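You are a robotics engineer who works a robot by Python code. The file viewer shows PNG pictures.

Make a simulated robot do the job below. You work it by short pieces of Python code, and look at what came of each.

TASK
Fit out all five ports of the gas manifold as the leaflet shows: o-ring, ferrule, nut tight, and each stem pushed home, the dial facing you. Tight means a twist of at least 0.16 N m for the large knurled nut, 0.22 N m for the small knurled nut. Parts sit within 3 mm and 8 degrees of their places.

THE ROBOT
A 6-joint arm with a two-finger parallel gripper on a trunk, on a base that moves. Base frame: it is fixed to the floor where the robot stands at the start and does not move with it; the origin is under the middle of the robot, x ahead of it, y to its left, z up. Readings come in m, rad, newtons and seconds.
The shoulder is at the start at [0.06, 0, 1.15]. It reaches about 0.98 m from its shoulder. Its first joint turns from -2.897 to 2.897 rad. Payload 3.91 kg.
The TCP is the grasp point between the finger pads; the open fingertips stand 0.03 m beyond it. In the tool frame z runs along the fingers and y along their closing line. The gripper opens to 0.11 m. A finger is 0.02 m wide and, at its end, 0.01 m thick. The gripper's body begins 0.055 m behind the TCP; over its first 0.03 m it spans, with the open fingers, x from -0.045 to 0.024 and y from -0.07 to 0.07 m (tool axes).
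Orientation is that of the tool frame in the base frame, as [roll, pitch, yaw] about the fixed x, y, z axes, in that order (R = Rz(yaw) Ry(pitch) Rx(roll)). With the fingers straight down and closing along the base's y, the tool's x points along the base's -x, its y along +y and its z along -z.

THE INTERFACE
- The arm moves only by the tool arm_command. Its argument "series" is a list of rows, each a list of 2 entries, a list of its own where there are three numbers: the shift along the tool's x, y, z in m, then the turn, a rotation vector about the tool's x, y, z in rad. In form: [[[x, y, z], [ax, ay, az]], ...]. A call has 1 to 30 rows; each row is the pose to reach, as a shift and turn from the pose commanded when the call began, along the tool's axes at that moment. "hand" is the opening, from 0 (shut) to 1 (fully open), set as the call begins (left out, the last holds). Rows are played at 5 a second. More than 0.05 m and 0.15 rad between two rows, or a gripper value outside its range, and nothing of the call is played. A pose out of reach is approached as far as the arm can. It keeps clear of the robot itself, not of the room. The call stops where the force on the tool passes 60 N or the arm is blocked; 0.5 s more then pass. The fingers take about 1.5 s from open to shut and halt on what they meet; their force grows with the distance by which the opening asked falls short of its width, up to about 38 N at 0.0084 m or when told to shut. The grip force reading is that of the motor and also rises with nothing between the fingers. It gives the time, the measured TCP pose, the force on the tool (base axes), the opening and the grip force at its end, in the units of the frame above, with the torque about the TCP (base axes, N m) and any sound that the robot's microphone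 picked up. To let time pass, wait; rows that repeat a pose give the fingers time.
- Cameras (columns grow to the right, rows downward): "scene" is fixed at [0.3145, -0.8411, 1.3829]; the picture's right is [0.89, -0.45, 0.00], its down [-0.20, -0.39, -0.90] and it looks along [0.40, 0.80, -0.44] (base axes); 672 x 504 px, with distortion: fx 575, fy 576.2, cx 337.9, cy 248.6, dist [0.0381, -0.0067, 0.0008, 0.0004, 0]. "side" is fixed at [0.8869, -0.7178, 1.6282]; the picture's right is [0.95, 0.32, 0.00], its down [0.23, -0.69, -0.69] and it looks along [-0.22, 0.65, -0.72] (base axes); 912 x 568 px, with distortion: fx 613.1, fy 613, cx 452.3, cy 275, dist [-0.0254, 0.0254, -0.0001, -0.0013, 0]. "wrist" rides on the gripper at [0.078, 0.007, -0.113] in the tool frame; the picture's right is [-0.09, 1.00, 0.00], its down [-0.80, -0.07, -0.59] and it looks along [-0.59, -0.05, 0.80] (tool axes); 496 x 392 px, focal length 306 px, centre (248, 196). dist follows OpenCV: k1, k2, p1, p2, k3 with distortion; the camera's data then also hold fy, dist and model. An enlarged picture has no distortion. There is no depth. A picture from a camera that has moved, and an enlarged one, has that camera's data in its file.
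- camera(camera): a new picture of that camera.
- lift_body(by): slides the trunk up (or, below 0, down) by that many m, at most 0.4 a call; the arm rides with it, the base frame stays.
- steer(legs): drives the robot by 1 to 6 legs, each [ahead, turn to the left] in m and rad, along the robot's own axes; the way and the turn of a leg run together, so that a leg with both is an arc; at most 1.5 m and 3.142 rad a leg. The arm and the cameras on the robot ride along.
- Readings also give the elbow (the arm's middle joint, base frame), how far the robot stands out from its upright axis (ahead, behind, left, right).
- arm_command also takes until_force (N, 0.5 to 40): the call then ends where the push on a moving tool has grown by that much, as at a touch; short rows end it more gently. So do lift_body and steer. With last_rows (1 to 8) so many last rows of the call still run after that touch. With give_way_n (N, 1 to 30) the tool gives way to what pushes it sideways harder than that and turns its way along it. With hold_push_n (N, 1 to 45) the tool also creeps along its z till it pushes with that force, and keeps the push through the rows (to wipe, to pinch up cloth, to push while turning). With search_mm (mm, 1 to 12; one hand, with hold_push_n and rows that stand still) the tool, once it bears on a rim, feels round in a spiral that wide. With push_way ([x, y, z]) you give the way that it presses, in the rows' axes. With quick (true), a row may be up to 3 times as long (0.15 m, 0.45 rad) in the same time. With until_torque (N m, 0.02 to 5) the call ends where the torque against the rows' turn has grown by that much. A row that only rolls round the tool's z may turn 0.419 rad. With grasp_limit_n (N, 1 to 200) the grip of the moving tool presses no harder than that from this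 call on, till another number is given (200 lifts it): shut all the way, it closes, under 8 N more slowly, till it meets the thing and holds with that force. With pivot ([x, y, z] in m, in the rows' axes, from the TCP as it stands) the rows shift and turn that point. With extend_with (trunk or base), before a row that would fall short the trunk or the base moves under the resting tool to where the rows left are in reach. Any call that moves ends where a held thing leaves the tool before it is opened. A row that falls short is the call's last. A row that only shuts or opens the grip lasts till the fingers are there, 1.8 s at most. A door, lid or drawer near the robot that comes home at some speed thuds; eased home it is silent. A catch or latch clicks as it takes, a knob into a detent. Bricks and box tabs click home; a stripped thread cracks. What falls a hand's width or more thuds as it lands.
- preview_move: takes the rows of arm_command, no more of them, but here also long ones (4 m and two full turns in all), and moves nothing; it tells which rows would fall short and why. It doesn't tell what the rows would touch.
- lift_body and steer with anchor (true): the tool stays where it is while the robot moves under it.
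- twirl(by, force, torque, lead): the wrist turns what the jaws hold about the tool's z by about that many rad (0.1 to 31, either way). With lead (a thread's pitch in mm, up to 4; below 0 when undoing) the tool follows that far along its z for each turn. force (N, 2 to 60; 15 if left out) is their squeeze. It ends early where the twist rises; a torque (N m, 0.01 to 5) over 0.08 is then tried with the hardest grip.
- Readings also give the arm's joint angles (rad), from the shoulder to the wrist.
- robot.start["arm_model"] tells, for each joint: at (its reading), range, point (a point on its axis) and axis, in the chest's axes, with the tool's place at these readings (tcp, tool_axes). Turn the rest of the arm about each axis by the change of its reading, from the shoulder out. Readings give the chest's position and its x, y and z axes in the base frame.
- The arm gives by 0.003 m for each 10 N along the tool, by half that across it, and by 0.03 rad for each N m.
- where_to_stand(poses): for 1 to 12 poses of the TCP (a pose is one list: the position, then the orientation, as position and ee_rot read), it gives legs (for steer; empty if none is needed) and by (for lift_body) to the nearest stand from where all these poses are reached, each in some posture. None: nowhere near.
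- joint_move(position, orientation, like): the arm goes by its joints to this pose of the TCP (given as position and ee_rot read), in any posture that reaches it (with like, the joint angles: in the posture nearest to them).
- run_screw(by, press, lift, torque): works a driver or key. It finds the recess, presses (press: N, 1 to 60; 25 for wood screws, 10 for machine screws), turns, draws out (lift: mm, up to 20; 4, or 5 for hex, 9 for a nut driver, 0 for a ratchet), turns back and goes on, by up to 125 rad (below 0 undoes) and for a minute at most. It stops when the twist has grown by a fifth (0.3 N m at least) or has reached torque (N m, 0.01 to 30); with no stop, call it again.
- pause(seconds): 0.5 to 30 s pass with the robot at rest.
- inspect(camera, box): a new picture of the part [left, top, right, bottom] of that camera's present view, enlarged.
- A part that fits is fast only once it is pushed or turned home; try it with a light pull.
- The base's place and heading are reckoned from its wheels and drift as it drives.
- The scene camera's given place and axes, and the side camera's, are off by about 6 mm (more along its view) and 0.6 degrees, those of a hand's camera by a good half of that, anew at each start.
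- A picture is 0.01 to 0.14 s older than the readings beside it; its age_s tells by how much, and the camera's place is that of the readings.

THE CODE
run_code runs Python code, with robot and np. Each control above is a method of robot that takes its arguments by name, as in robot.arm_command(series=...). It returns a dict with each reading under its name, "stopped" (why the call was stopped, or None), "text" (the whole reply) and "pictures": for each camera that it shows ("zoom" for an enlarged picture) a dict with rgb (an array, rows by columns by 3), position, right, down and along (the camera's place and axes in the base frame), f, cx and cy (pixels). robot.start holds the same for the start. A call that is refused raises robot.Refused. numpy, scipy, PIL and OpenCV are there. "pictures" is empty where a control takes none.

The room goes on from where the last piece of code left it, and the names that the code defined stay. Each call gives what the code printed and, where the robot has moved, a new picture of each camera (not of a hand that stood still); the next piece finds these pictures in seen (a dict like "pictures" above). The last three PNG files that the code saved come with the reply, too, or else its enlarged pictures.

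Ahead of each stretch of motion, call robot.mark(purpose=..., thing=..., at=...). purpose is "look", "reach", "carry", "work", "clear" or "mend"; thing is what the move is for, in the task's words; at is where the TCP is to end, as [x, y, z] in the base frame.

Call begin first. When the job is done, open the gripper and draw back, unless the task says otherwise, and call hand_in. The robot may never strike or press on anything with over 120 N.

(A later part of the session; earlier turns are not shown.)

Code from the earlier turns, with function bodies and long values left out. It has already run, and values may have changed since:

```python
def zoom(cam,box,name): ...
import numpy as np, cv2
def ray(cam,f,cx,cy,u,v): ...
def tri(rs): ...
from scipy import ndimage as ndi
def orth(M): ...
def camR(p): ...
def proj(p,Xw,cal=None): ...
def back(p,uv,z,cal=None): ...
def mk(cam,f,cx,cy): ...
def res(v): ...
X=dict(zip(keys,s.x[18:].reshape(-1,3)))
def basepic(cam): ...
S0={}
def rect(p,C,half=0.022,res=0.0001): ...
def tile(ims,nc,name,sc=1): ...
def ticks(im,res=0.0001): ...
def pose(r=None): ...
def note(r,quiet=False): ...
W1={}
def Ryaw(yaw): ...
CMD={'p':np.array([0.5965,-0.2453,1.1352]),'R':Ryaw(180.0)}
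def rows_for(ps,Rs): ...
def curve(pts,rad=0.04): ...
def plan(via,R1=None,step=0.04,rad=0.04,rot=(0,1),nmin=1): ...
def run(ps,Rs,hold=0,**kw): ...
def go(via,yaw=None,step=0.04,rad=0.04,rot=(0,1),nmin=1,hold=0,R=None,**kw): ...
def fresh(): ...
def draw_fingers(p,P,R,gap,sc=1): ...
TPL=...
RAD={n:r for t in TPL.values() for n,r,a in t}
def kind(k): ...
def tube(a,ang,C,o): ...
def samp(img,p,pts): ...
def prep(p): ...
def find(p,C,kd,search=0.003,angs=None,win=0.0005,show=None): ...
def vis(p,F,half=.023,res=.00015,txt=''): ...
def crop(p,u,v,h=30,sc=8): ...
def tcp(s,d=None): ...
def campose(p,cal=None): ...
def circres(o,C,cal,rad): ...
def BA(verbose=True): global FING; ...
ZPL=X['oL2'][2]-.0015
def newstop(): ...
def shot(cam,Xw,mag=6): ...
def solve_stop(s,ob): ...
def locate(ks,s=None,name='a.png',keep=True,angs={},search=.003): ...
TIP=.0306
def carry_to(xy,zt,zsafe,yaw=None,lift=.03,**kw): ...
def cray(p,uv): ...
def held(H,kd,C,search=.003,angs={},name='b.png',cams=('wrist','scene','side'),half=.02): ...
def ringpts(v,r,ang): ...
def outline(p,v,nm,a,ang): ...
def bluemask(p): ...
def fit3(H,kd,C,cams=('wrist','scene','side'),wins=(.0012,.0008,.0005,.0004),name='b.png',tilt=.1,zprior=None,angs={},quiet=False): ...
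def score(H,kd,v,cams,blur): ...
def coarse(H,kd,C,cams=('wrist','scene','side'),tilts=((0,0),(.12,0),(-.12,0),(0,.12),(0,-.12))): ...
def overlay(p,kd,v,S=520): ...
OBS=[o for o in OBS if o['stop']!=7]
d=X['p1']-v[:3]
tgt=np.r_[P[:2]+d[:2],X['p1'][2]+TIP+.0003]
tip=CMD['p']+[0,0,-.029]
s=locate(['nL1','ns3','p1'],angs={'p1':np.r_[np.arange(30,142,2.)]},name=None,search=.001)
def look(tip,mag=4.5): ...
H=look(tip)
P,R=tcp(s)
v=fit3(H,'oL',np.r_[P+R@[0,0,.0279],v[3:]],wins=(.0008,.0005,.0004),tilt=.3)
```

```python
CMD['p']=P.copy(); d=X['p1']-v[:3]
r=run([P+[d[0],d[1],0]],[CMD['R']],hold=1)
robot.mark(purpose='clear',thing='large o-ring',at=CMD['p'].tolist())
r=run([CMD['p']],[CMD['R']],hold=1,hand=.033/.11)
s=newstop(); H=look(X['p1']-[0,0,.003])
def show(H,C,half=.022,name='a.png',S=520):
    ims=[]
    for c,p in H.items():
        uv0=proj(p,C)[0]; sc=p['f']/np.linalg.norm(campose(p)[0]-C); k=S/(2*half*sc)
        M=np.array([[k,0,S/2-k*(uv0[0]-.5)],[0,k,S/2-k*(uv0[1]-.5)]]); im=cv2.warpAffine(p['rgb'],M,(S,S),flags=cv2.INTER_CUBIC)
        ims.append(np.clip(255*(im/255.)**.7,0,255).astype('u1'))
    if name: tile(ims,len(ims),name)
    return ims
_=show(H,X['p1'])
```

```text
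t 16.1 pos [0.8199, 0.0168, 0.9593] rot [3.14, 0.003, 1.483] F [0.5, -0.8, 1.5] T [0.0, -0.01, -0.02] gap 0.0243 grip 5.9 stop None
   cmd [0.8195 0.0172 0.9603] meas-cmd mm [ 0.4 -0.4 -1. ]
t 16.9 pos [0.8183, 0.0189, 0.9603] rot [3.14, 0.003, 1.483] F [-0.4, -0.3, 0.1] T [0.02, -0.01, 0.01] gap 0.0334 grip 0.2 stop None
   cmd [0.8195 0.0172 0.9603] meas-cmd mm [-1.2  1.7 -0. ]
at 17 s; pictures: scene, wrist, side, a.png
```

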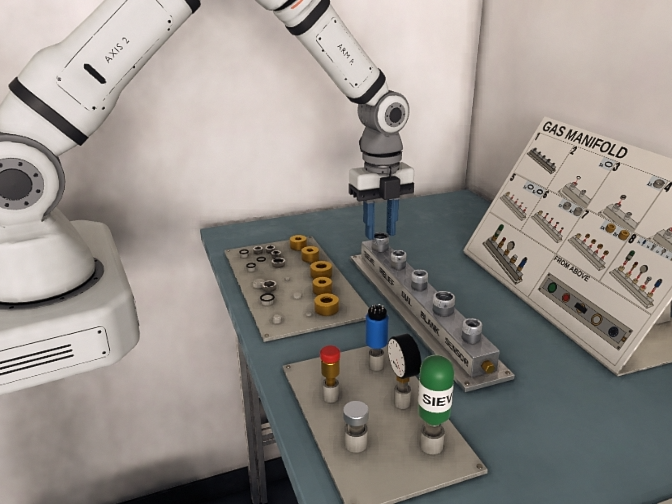

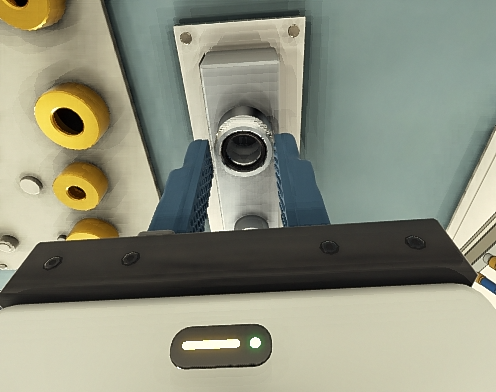

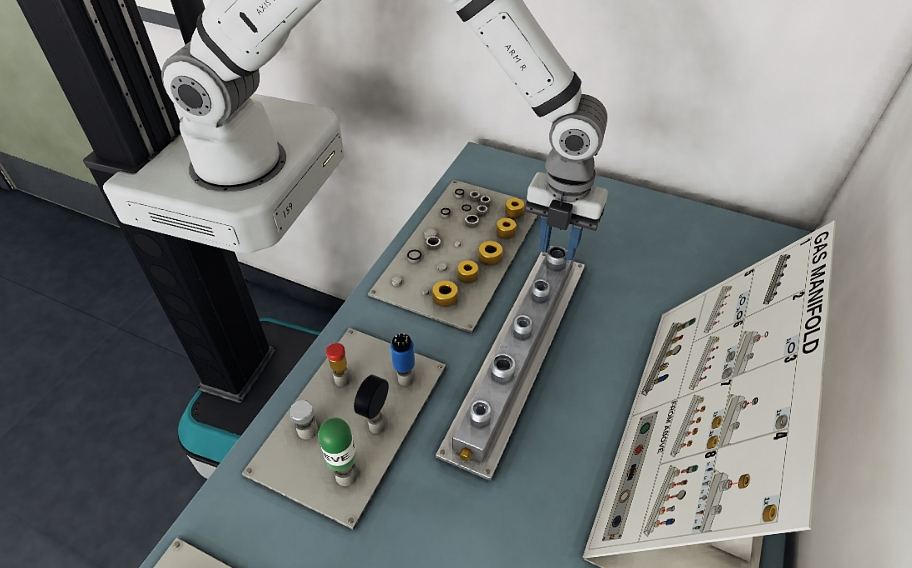

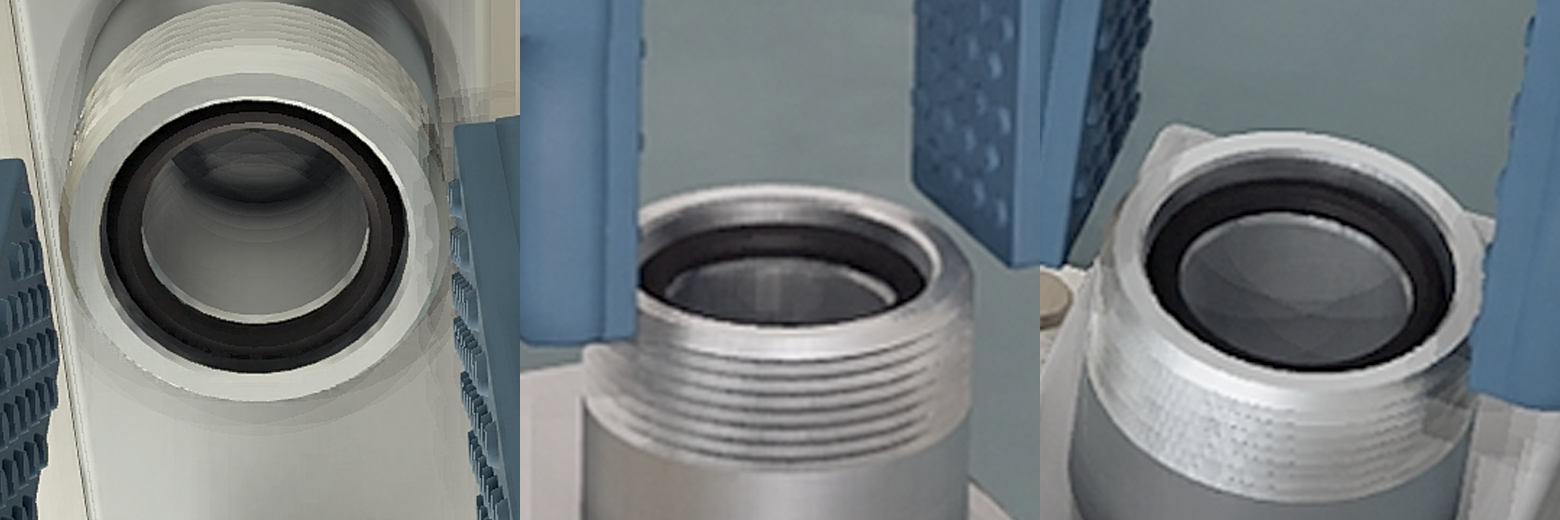

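```python
DONE={'oL2'}
c=X['fL1']; tgt=np.array([c[0],c[1],ZPL+TIP+.0048])
a=CMD['p'].copy()
robot.mark(purpose='reach',thing='large ferrule',at=tgt.tolist())
r=go([a+[0,0,.025],[c[0],c[1],tgt[2]+.065],tgt],rad=.05,step=.035,hold=3)
s=locate(['fL1','ns2','fs3'])
P,R=tcp(s); print('in tool',R.T@(X['fL1']-P)*1e3)
```

```text
t 19.6 pos [0.6458, 0.1113, 0.9019] rot [3.14, 0.003, 1.483] F [-0.4, 0.4, -0.8] T [-0.02, -0.01, 0.02] gap 0.0334 grip 0.1 stop None
   cmd [0.6456 0.1108 0.9009] meas-cmd mm [0.2 0.5 1. ]
stop 11 true [0.6453 0.1112 0.9009] cost 6.4 true-cmd [-0.29  0.44 -0.02] true-read [-0.5 -0.1 -1. ] true-pic [-0.3 -0.8  0.7] rot-cmd mrad [-2.2 -0.2 -0.8]
in tool [-0.3605  0.3221 25.3368]
at 20 s; pictures: scene, wrist, side, a.png
```

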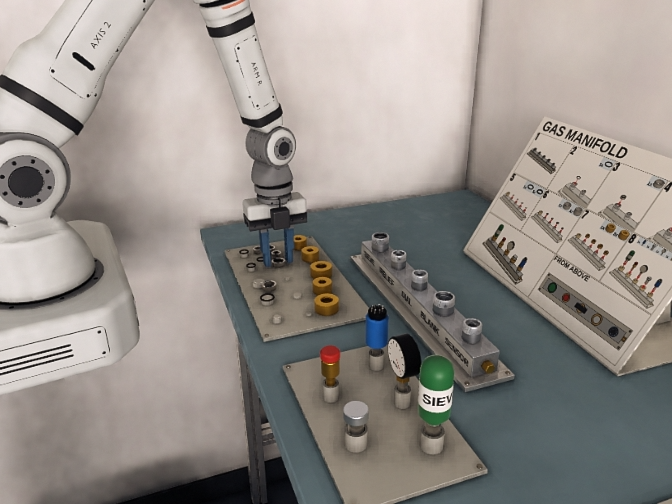

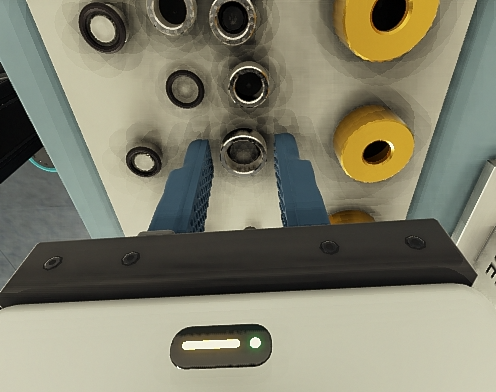

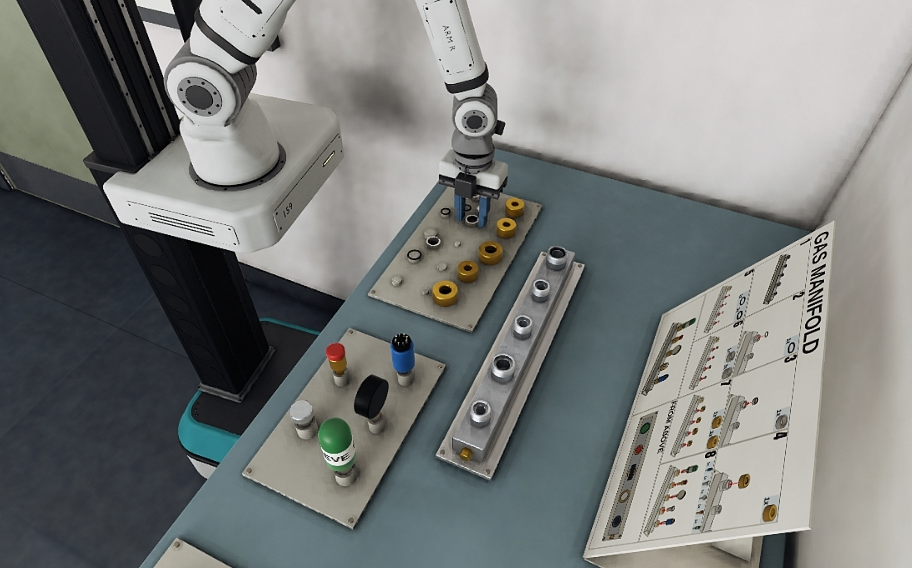

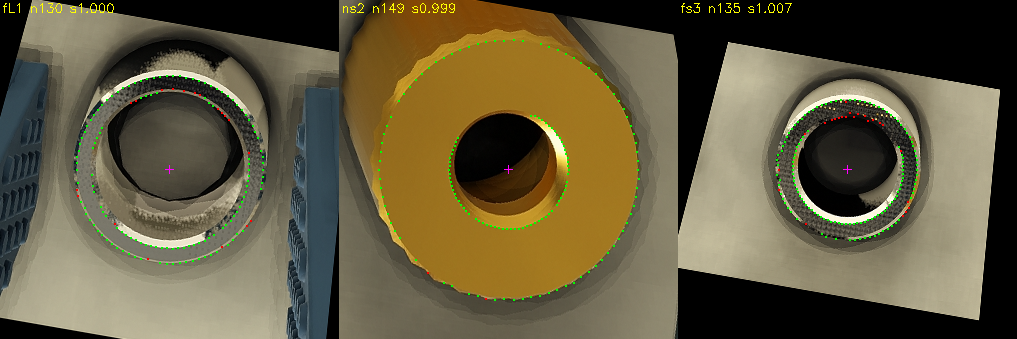

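```python
CMD['p']=P.copy()
r=run([P],[CMD['R']],hand=0.0,grasp_limit_n=10)
inT=R.T@(X['fL1']-P); inT[1]=0
c=X['p1']; a=CMD['p'].copy(); off=-(CMD['R']@inT)
tgt=np.array([c[0]+off[0]-.0003,c[1]+off[1]+.0004,c[2]+inT[2]+.010+.003])
robot.mark(purpose='carry',thing='large ferrule to SIEVE port',at=(tgt-[0,0,.006]).tolist())
r=go([a+[0,0,.075],tgt+[0,0,.025],tgt],rad=.05,step=.035,hold=3)
DONE.add('fL1')
s=locate(['nL1','ns3','p1'],angs={'p1':np.r_[np.arange(30,142,2.)]},search=.0015)
P,R=tcp(s); H=look(P+R@inT)
v=fit3(H,'fL',P+R@inT,wins=(.0006,.0004,.0003),tilt=.03); print('in tool',R.T@(v[:3]-P)*1e3,'part-port',(v[:3]-X['p1'])*1e3)
_=show(H,v[:3]-[0,0,.006],name='c.png')
```

```text
t 20.8 pos [0.6436, 0.1104, 0.9007] rot [-3.141, 0.003, 1.483] F [1.0, -0.4, 0.1] T [-0.01, 0.01, 0.02] gap 0.0248 grip 9.9 stop None
   cmd [0.6453 0.1112 0.9009] meas-cmd mm [-1.7 -0.8 -0.2]
t 23.7 pos [0.8192, 0.0174, 0.9673] rot [-3.141, 0.003, 1.483] F [-0.2, 0.0, -0.9] T [-0.01, 0.0, 0.01] gap 0.0247 grip 10.3 stop None
   cmd [0.8191 0.0178 0.9679] meas-cmd mm [ 0.1 -0.4 -0.6]
stop 12 true [0.8194 0.0174 0.9665] cost 5.2 true-cmd [ 0.28 -0.48 -1.47] true-read [ 0.2 -0.  -0.8] true-pic [ 0.  -0.3  0.3] rot-cmd mrad [-3.1  1.7  2.1]
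fit3 fL [0.8192 0.0176 0.9411] tilt deg [-0.1  0.1] {'wrist': 122, 'scene': 58, 'side': 28}
in tool [ 0.2796 -0.1979 25.3312] part-port [-0.2017  0.4979 11.5386]
at 24 s; pictures: scene, wrist, side, a.png, b.png, c.png
```

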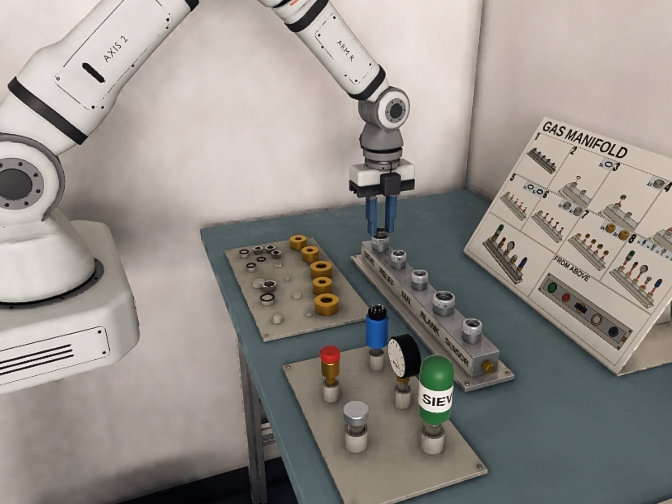

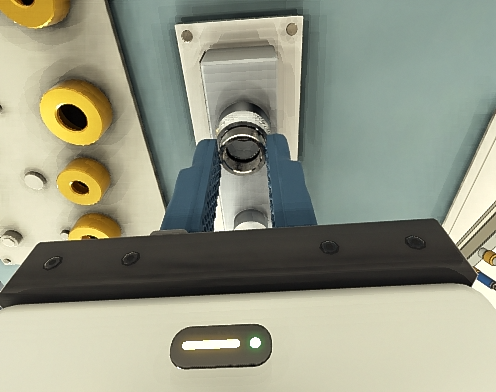

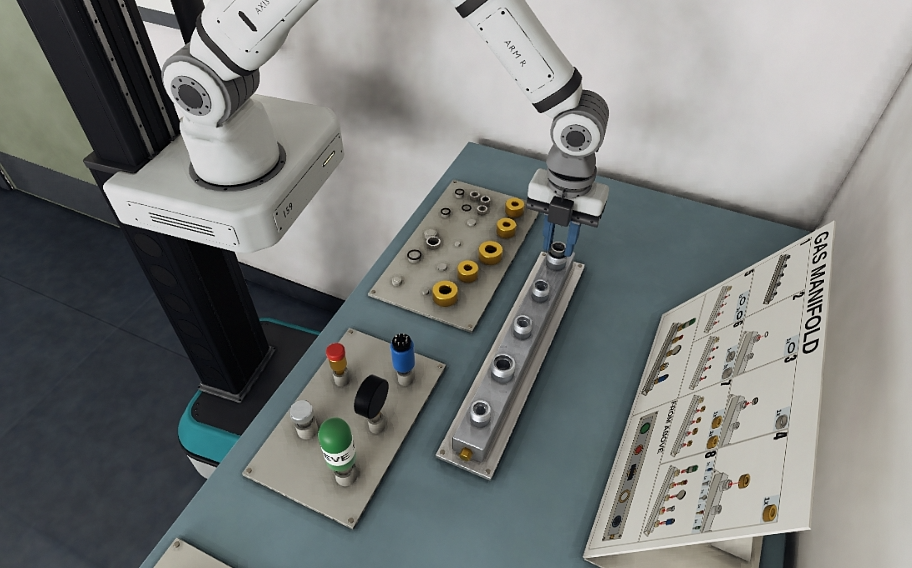

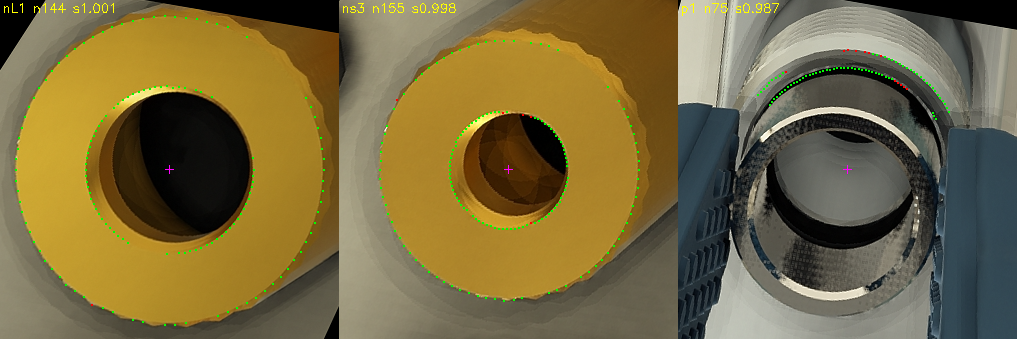

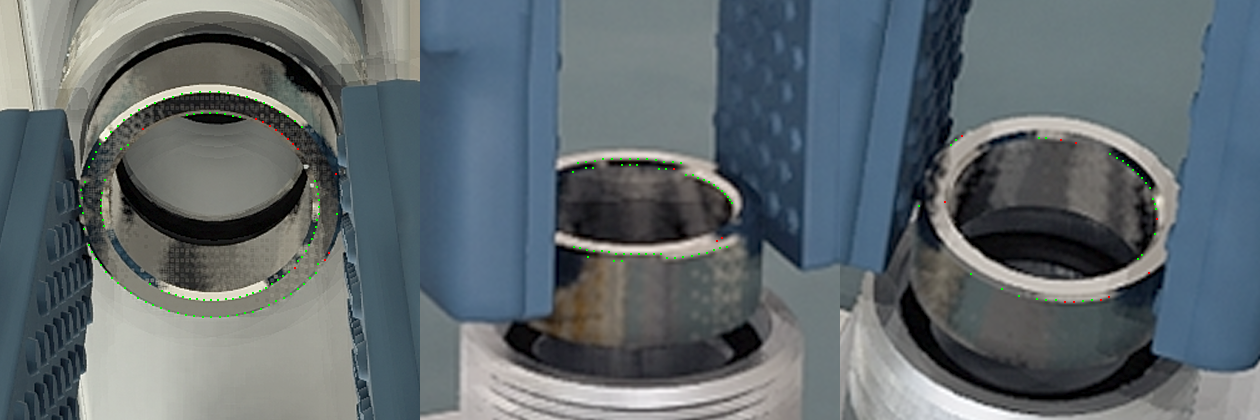

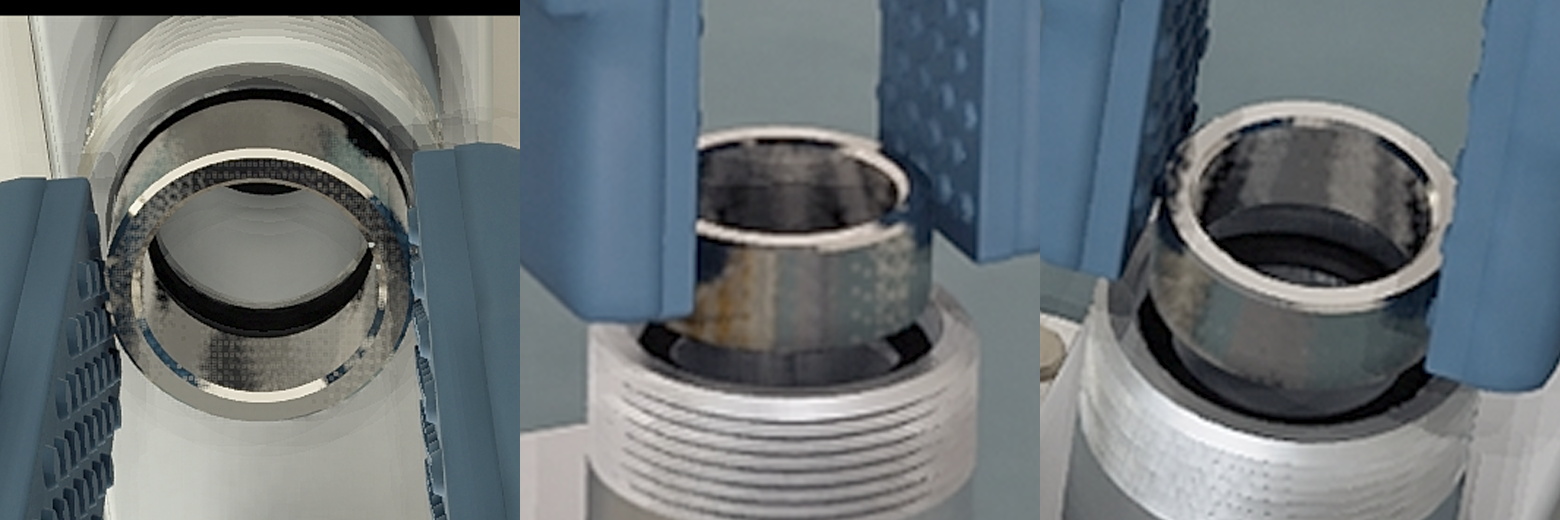

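```python
def brightscore(p,kd,v):
    g=prep(p); ang=np.radians(np.arange(0,360,5.)); (n1,_,_),(n2,_,_)=TPL[kd]; ri,ro=RAD[n1],RAD[n2]
    def I(r):
        uv=proj(p,ringpts(v,r,ang))-.5; return ndi.map_coordinates(g[...,0],[uv[:,1],uv[:,0]],order=1,mode='nearest')
    m=(I(ri*.75+ro*.25)+I(ri*.25+ro*.75))/2
    return np.clip(m-I(ri-.0011),-.05,.25).sum()+np.clip(m-I(ro+.0011),-.05,.25).sum()
def coarse_f(H,kd,C,cams=('scene','side'),rng=.0025):
    rays=[]
    for c in cams:
        p=H[c]; o,Rc=campose(p); best=None
        for a in np.arange(-rng,rng+1e-6,.00025):
            for b in np.arange(-rng,rng+1e-6,.00025):
                q=C+Rc[:,0]*a+Rc[:,1]*b; sc=brightscore(p,kd,np.r_[q,0,0])
                if best is None or sc>best[0]: best=(sc,q)
        d=best[1]-o; rays.append((o,d/np.linalg.norm(d)))
    q,e=tri(rays); print('coarse',q,np.round(np.array(e)*1e3,2)); return q
q=coarse_f(H,'fL',P+R@inT)
v=fit3(H,'fL',q,cams=('scene','side'),wins=(.0005,.0004,.0004),tilt=.03); print('part-port',(v[:3]-X['p1'])*1e3)
F=find(H['wrist'],P+R@inT,'fL',.001,win=.0003); print('wrist in tool',R.T@(F['C']-P)*1e3,F['sc'],F['n'],'at fixed z',(back(H['wrist'],F['cuv'],v[2])[0]-X['p1'])*1e3)
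for o in OBS:
    if o['stop']==s: print(o['k'],np.round((back(o['p'],o['F']['cuv'],X[o['k']][2])[0]-X[o['k']])*1e3,2),o['F']['sc'])
```

```text
coarse [0.8193 0.019  0.9411] [0.35 0.35]
fit3 fL [0.8194 0.019  0.9407] tilt deg [ 0.1 -0.1] {'scene': 44, 'side': 136}
part-port [ 0.0089  1.8832 11.1184]
wrist in tool [ 0.2974 -0.1854 25.3349] 1.0042441504193 144 at fixed z [-0.2375  0.2825 11.1184]
nL1 [-0.02  0.03  0.  ] 1.0010937028981715
ns3 [0.   0.01 0.  ] 0.998213308316232
p1 [0.09 0.15 0.  ] 0.9868331848391274
at 24 s; pictures: b.png
```

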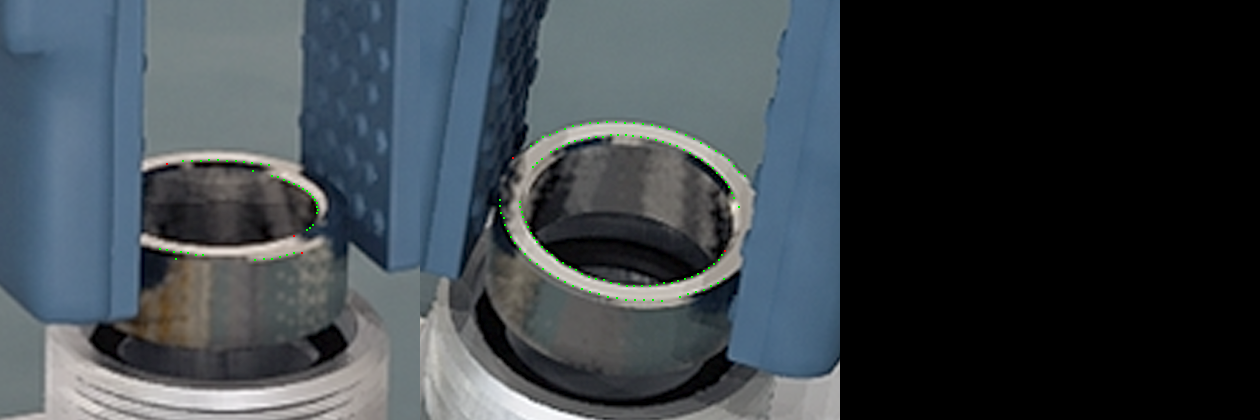

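```python
OBS=[o for o in OBS if o['stop']!=s]
note(robot.pause(seconds=0.6))
s=locate(['nL1','ns3','p1'],angs={'p1':np.r_[np.arange(30,142,2.)]},search=.0015)
P,R=tcp(s); H=look(P+R@inT)
q=coarse_f(H,'fL',P+R@inT)
v=fit3(H,'fL',q,cams=('scene','side'),wins=(.0005,.0004,.0004),tilt=.03,name=None); print('part-port',(v[:3]-X['p1'])*1e3)
F=find(H['wrist'],P+R@inT,'fL',.001,win=.0003); print('wrist in tool',R.T@(F['C']-P)*1e3,F['sc'],F['n'],'at fixed z',(back(H['wrist'],F['cuv'],v[2])[0]-X['p1'])*1e3)
v=fit3(H,'fL',v,wins=(.0005,.0004,.0003),tilt=.03); print('in tool',R.T@(v[:3]-P)*1e3,'part-port',(v[:3]-X['p1'])*1e3)
```

```text
t 24.3 pos [0.8191, 0.0174, 0.9674] rot [-3.141, 0.003, 1.483] F [0.2, -0.7, -0.1] T [0.0, -0.01, 0.0] gap 0.0247 grip 9.8 stop None
stop 13 true [0.8193 0.0174 0.9665] cost 5.5 true-cmd [ 0.24 -0.47 -1.46] true-read [ 0.2 -0.  -0.9] true-pic [ 0.1 -0.4  0.3] rot-cmd mrad [-3.3  1.7  1.9]
coarse [0.8191 0.0194 0.9411] [0.6 0.6]
fit3 fL [0.8194 0.0178 0.942 ] tilt deg [-0.1  0. ] {'scene': 66, 'side': 135}
part-port [ 0.0274  0.7075 12.3636]
wrist in tool [ 0.2964 -0.181  25.3348] 1.004218406830344 140 at fixed z [-0.1269  0.9712 12.3636]
fit3 fL [0.8193 0.018  0.9418] tilt deg [-0.   0.1] {'wrist': 128, 'scene': 64, 'side': 134}
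in tool [ 0.6766 -0.0227 24.6401] part-port [-0.0336  0.8823 12.2381]
at 24 s; pictures: scene, wrist, side, a.png, b.png
```

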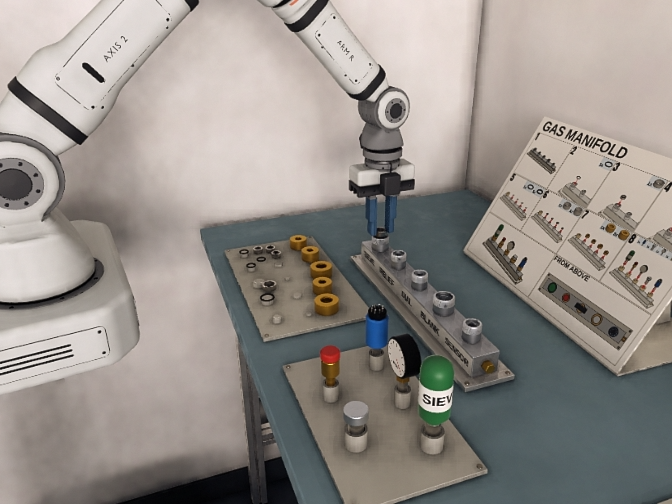

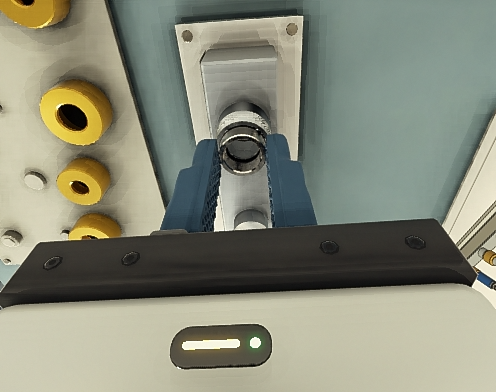

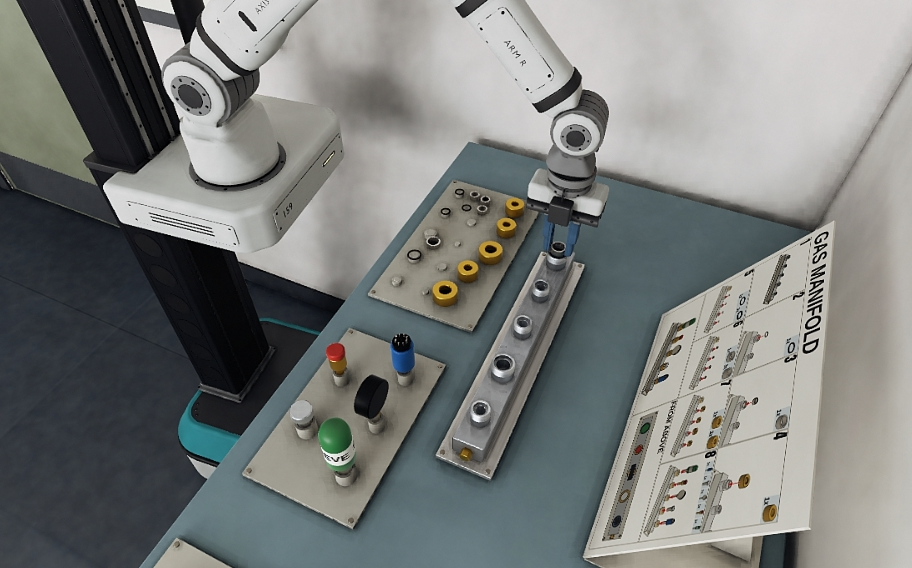

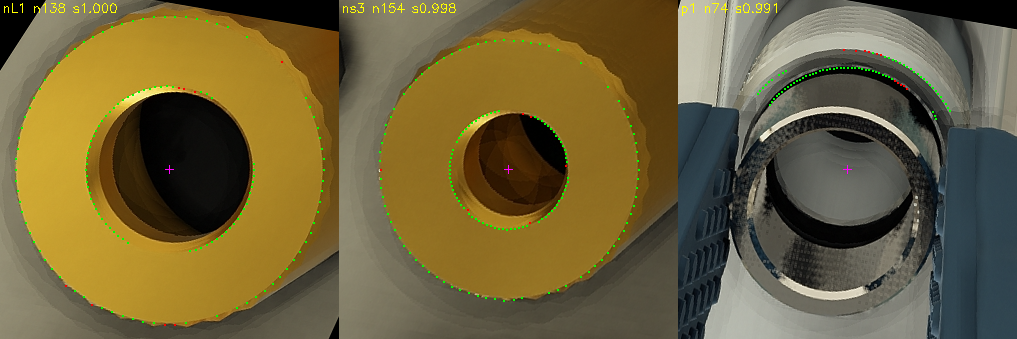

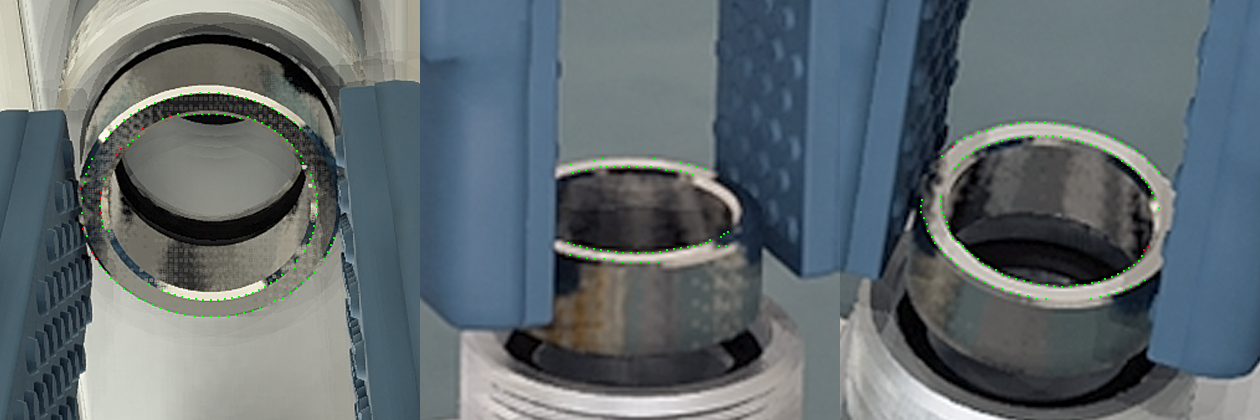

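```python
OBS=[o for o in OBS if not(o['stop']==s and o['k']=='p1')]
CMD['p']=P.copy(); d=X['p1']-v[:3]; h=-d[2]
base=P+[d[0],d[1],0]
zs=[-.0007,-.0014]+list(np.arange(-.0022,-(h-.0055),-.0006))
robot.mark(purpose='carry',thing='large ferrule into SIEVE port',at=(base+[0,0,.007-h]).tolist())
r=run([base+[0,0,z] for z in zs],[CMD['R']]*len(zs),until_force=2.5); print(len(zs),zs)
inT=R.T@(v[:3]-P)
s=locate(['nL1','ns3'],search=.0015,name=None)
P,R=tcp(s); H=look(P+R@inT)
v=fit3(H,'fL',P+R@inT,cams=('wrist','side'),wins=(.0008,.0005,.0004,.0003),tilt=.03); print('in tool',R.T@(v[:3]-P)*1e3,'part-port',(v[:3]-X['p1'])*1e3)
_=show(H,v[:3]-[0,0,.006],name='c.png')
```

```text
t 26.7 pos [0.8195, 0.0167, 0.9631] rot [-3.141, 0.003, 1.483] F [-0.1, -1.0, 0.2] T [0.01, -0.02, 0.01] gap 0.0247 grip 9.9 stop stopped in row 9: the force on the tool changed by as much as was asked; the commanded pose now lies on the row's line, as far along as the tool got
STOPPED clock: 26.7
position: [0.8195, 0.0167, 0.9631]
ee_rot: [-3.141, 0.003, 1.483]
wrist_force: [-0.1, -1.0, 0.2]
ft_torque: [0.01, -0.02, 0.01]
finger_gap: 0.0247
gripper_force: 9.9
joint angles: [-0.028, 0.737, 0.0, 1.684, -0.003, 0.723, 1.689]
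elbow: [0.5453, 0.0086, 1.4237]
joints allow a turn about the tool's z of: [1.222, -4.712]
trunk travel left (down, up): [-0.575, 0.035]
robot x, y, heading: [0.1903, 0.0024, -0.001]
stands out: [0.687, 0.26, 0.263, 0.263]
chest position: [0.1904, 0.0017, 1.1497]
chest axes: [[1.0, -0.0002, -0.0001], [0.0002, 1.0, 0.0], [0.0001, 0.0, 1.0]]
stopped in row 9: the force on the tool changed by as much as was asked; the commanded pose now lies on the row's line, as far along as the tool got
   cmd [0.8195 0.0167 0.9631] meas-cmd mm [0. 0. 0.]
10 [-0.0007, -0.0014, np.float64(-0.0022), np.float64(-0.0028), np.float64(-0.0034), np.float64(-0.004), np.float64(-0.0046), np.float64(-0.0052), np.float64(-0.0058), np.float64(-0.0063999999999999994)]
stop 14 true [0.8188 0.0159 0.963 ] cost 1.7 true-cmd [-0.65 -0.76 -0.07] true-read [-0.7 -0.8 -0.1] true-pic [ 1.1 -1.8  1.6] rot-cmd mrad [-1.6  1.2  0.4]
fit3 fL [0.8188 0.0165 0.9383] tilt deg [0.1 0.1] {'wrist': 131, 'side': 130}
in tool [ 0.5843 -0.0921 24.7726] part-port [-0.5907 -0.5801  8.6538]
at 27 s; pictures: scene, wrist, side, b.png, c.png
```

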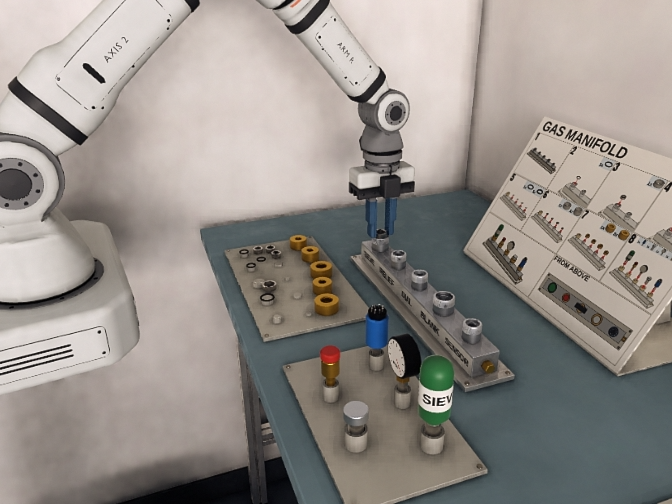

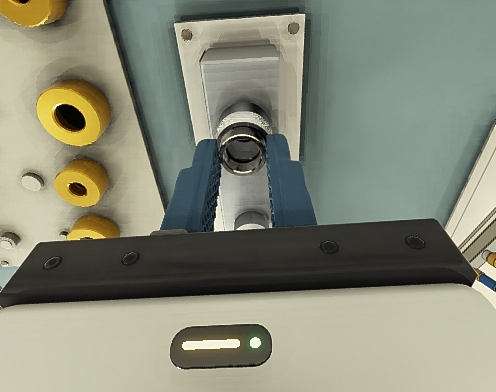

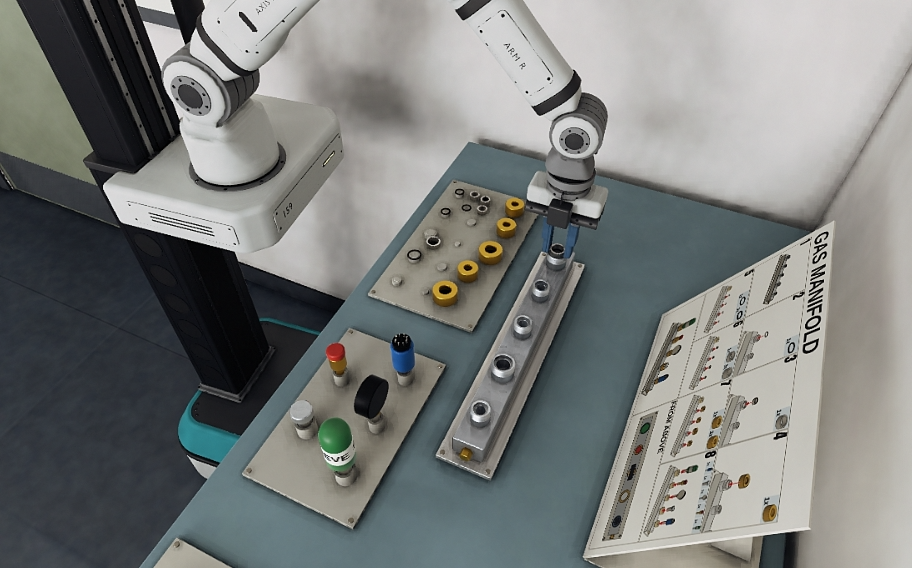

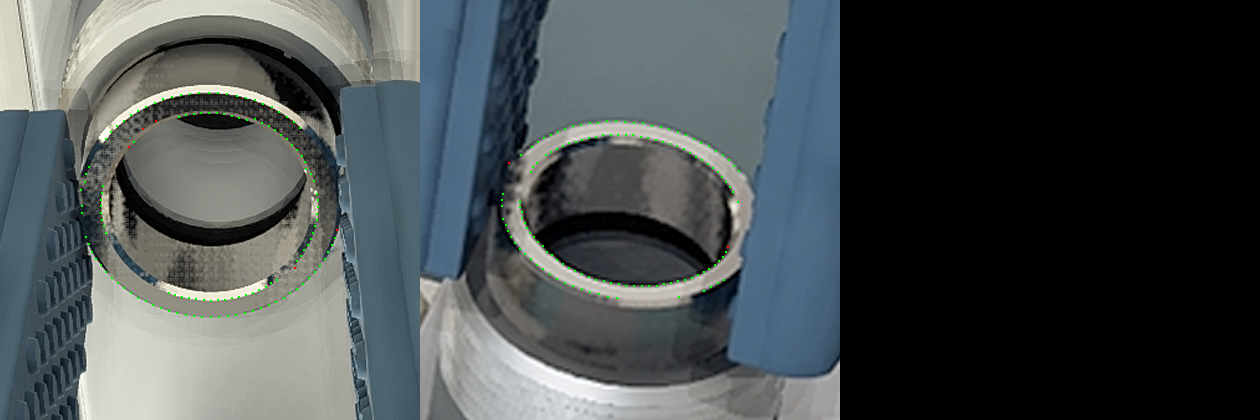

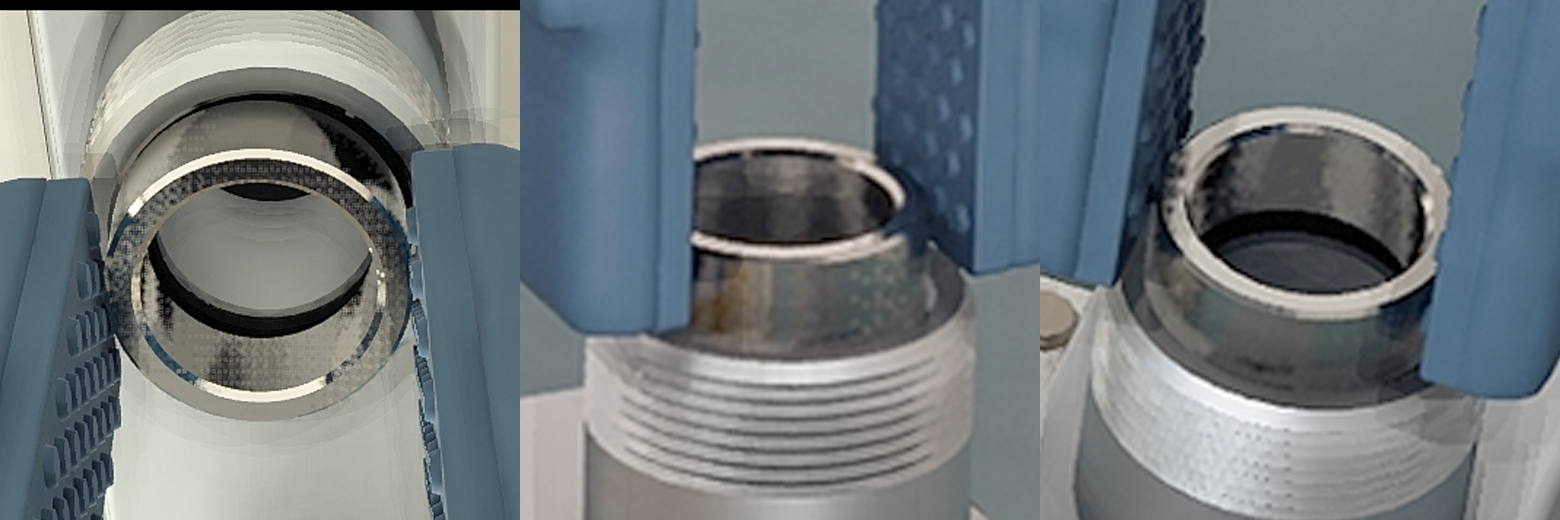

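```python
CMD['p']=P.copy()
robot.mark(purpose='clear',thing='large ferrule',at=CMD['p'].tolist())
r=run([CMD['p']],[CMD['R']],hold=1,hand=.049/.11)
s=locate(['nL1','ns3'],search=.0015,name=None)
P,R=tcp(s); H=look(X['p1']+[0,0,.006])
v=fit3(H,'fL',X['p1']+[0,0,.008],cams=('wrist','side'),wins=(.0008,.0005,.0004,.0003),tilt=.1); print('part-port',(v[:3]-X['p1'])*1e3)
_=show(H,v[:3]-[0,0,.006],name='c.png')
```

```text
t 27.6 pos [0.8176, 0.0175, 0.9622] rot [-3.141, 0.003, 1.483] F [-0.2, -0.1, -0.1] T [0.01, 0.01, 0.03] gap 0.0485 grip 0.1 stop None
   cmd [0.8188 0.0159 0.963 ] meas-cmd mm [-1.2  1.6 -0.8]
stop 15 true [0.8181 0.0164 0.9628] cost 1.0 true-cmd [-0.76  0.49 -0.21] true-read [ 0.5 -1.1  0.6] true-pic [-0.2 -0.1 -0.6] rot-cmd mrad [-2.1  0.8  0.4]
fit3 fL [0.8186 0.0172 0.9377] tilt deg [ 0.3 -0. ] {'wrist': 112, 'side': 151}
part-port [-0.7332  0.1144  8.071 ]
at 28 s; pictures: scene, wrist, side, b.png, c.png
```

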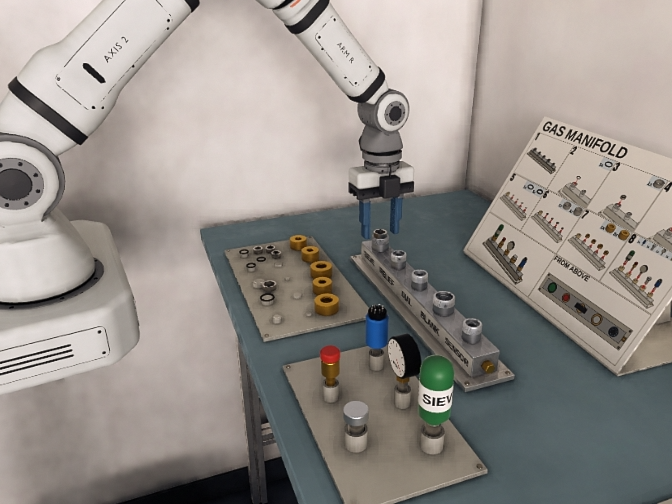

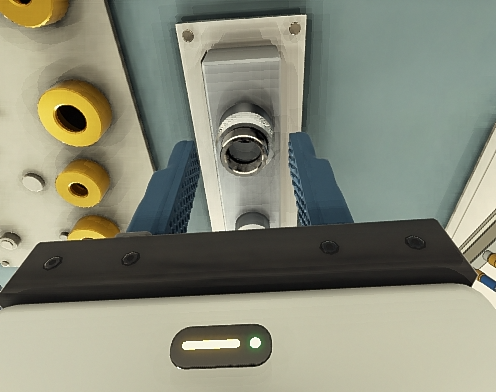

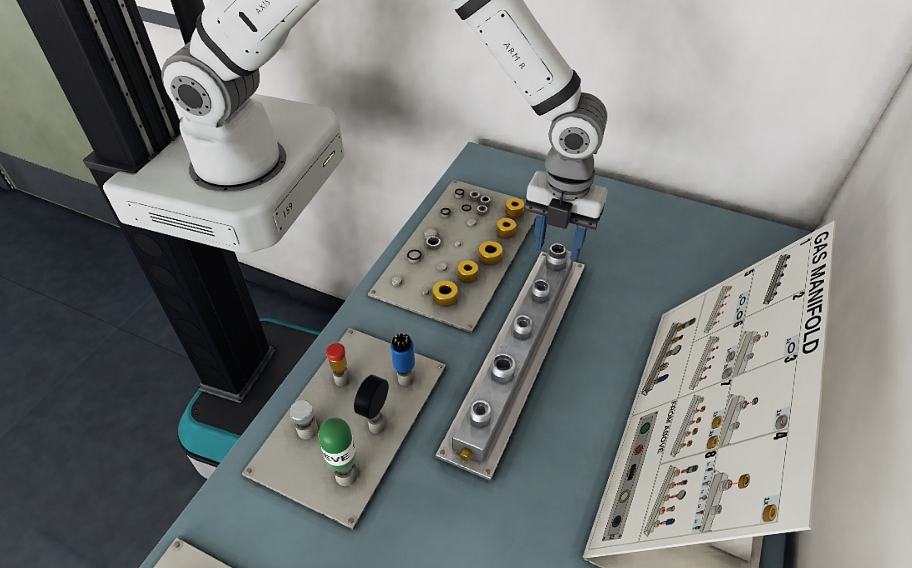

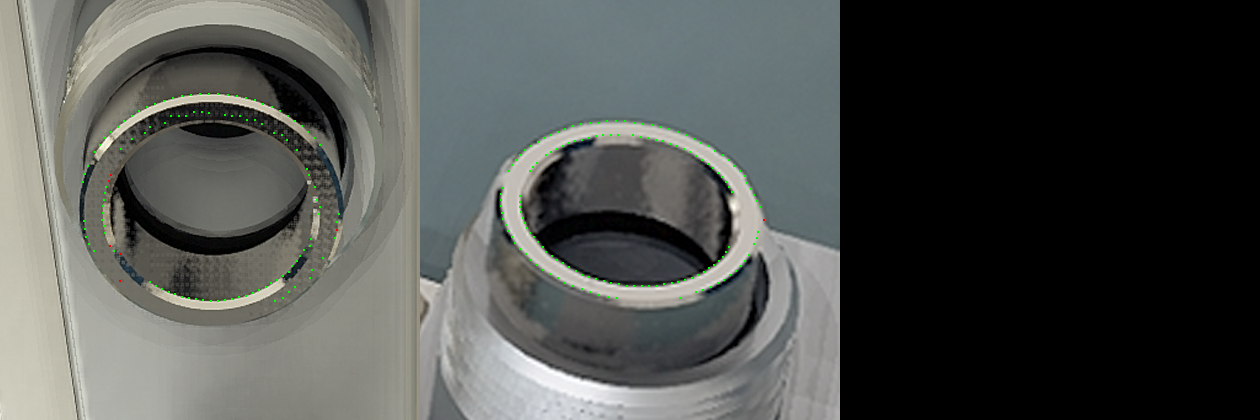

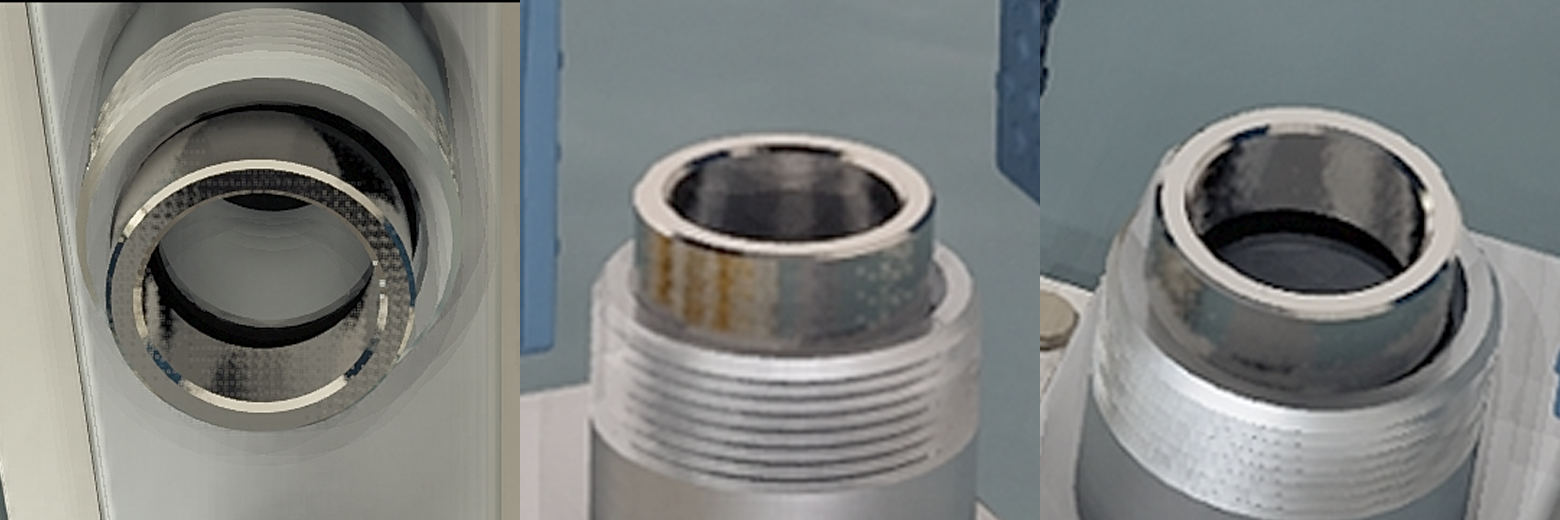

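```python
v=fit3(H,'fL',X['p1']+[-.0007,-.0005,.0086],cams=('wrist','side'),wins=(.0004,.0003,.0003),tilt=.1); print('part-port',(v[:3]-X['p1'])*1e3)
# depth of the counterbore from the empty ports: bright chamfer of the through bore
TPL['bL']=[('bLo',.0104,0)]; RAD['bLo']=.0104
ims=[]
for dz in(.004,.005,.006):
    ims+= [ticks(rect(S0['p4','side'],X['p4']-[0,0,dz],.016,.0001)),ticks(rect(W1['p4'],X['p4']-[0,0,dz],.016,.0001))]
tile(ims[0::2]+ims[1::2],3,'a.png',1.4)
```

```text
fit3 fL [0.8187 0.0165 0.9383] tilt deg [0.1 0.1] {'wrist': 144, 'side': 154}
part-port [-0.7102 -0.5298  8.6818]
at 28 s; pictures: b.png, a.png
```

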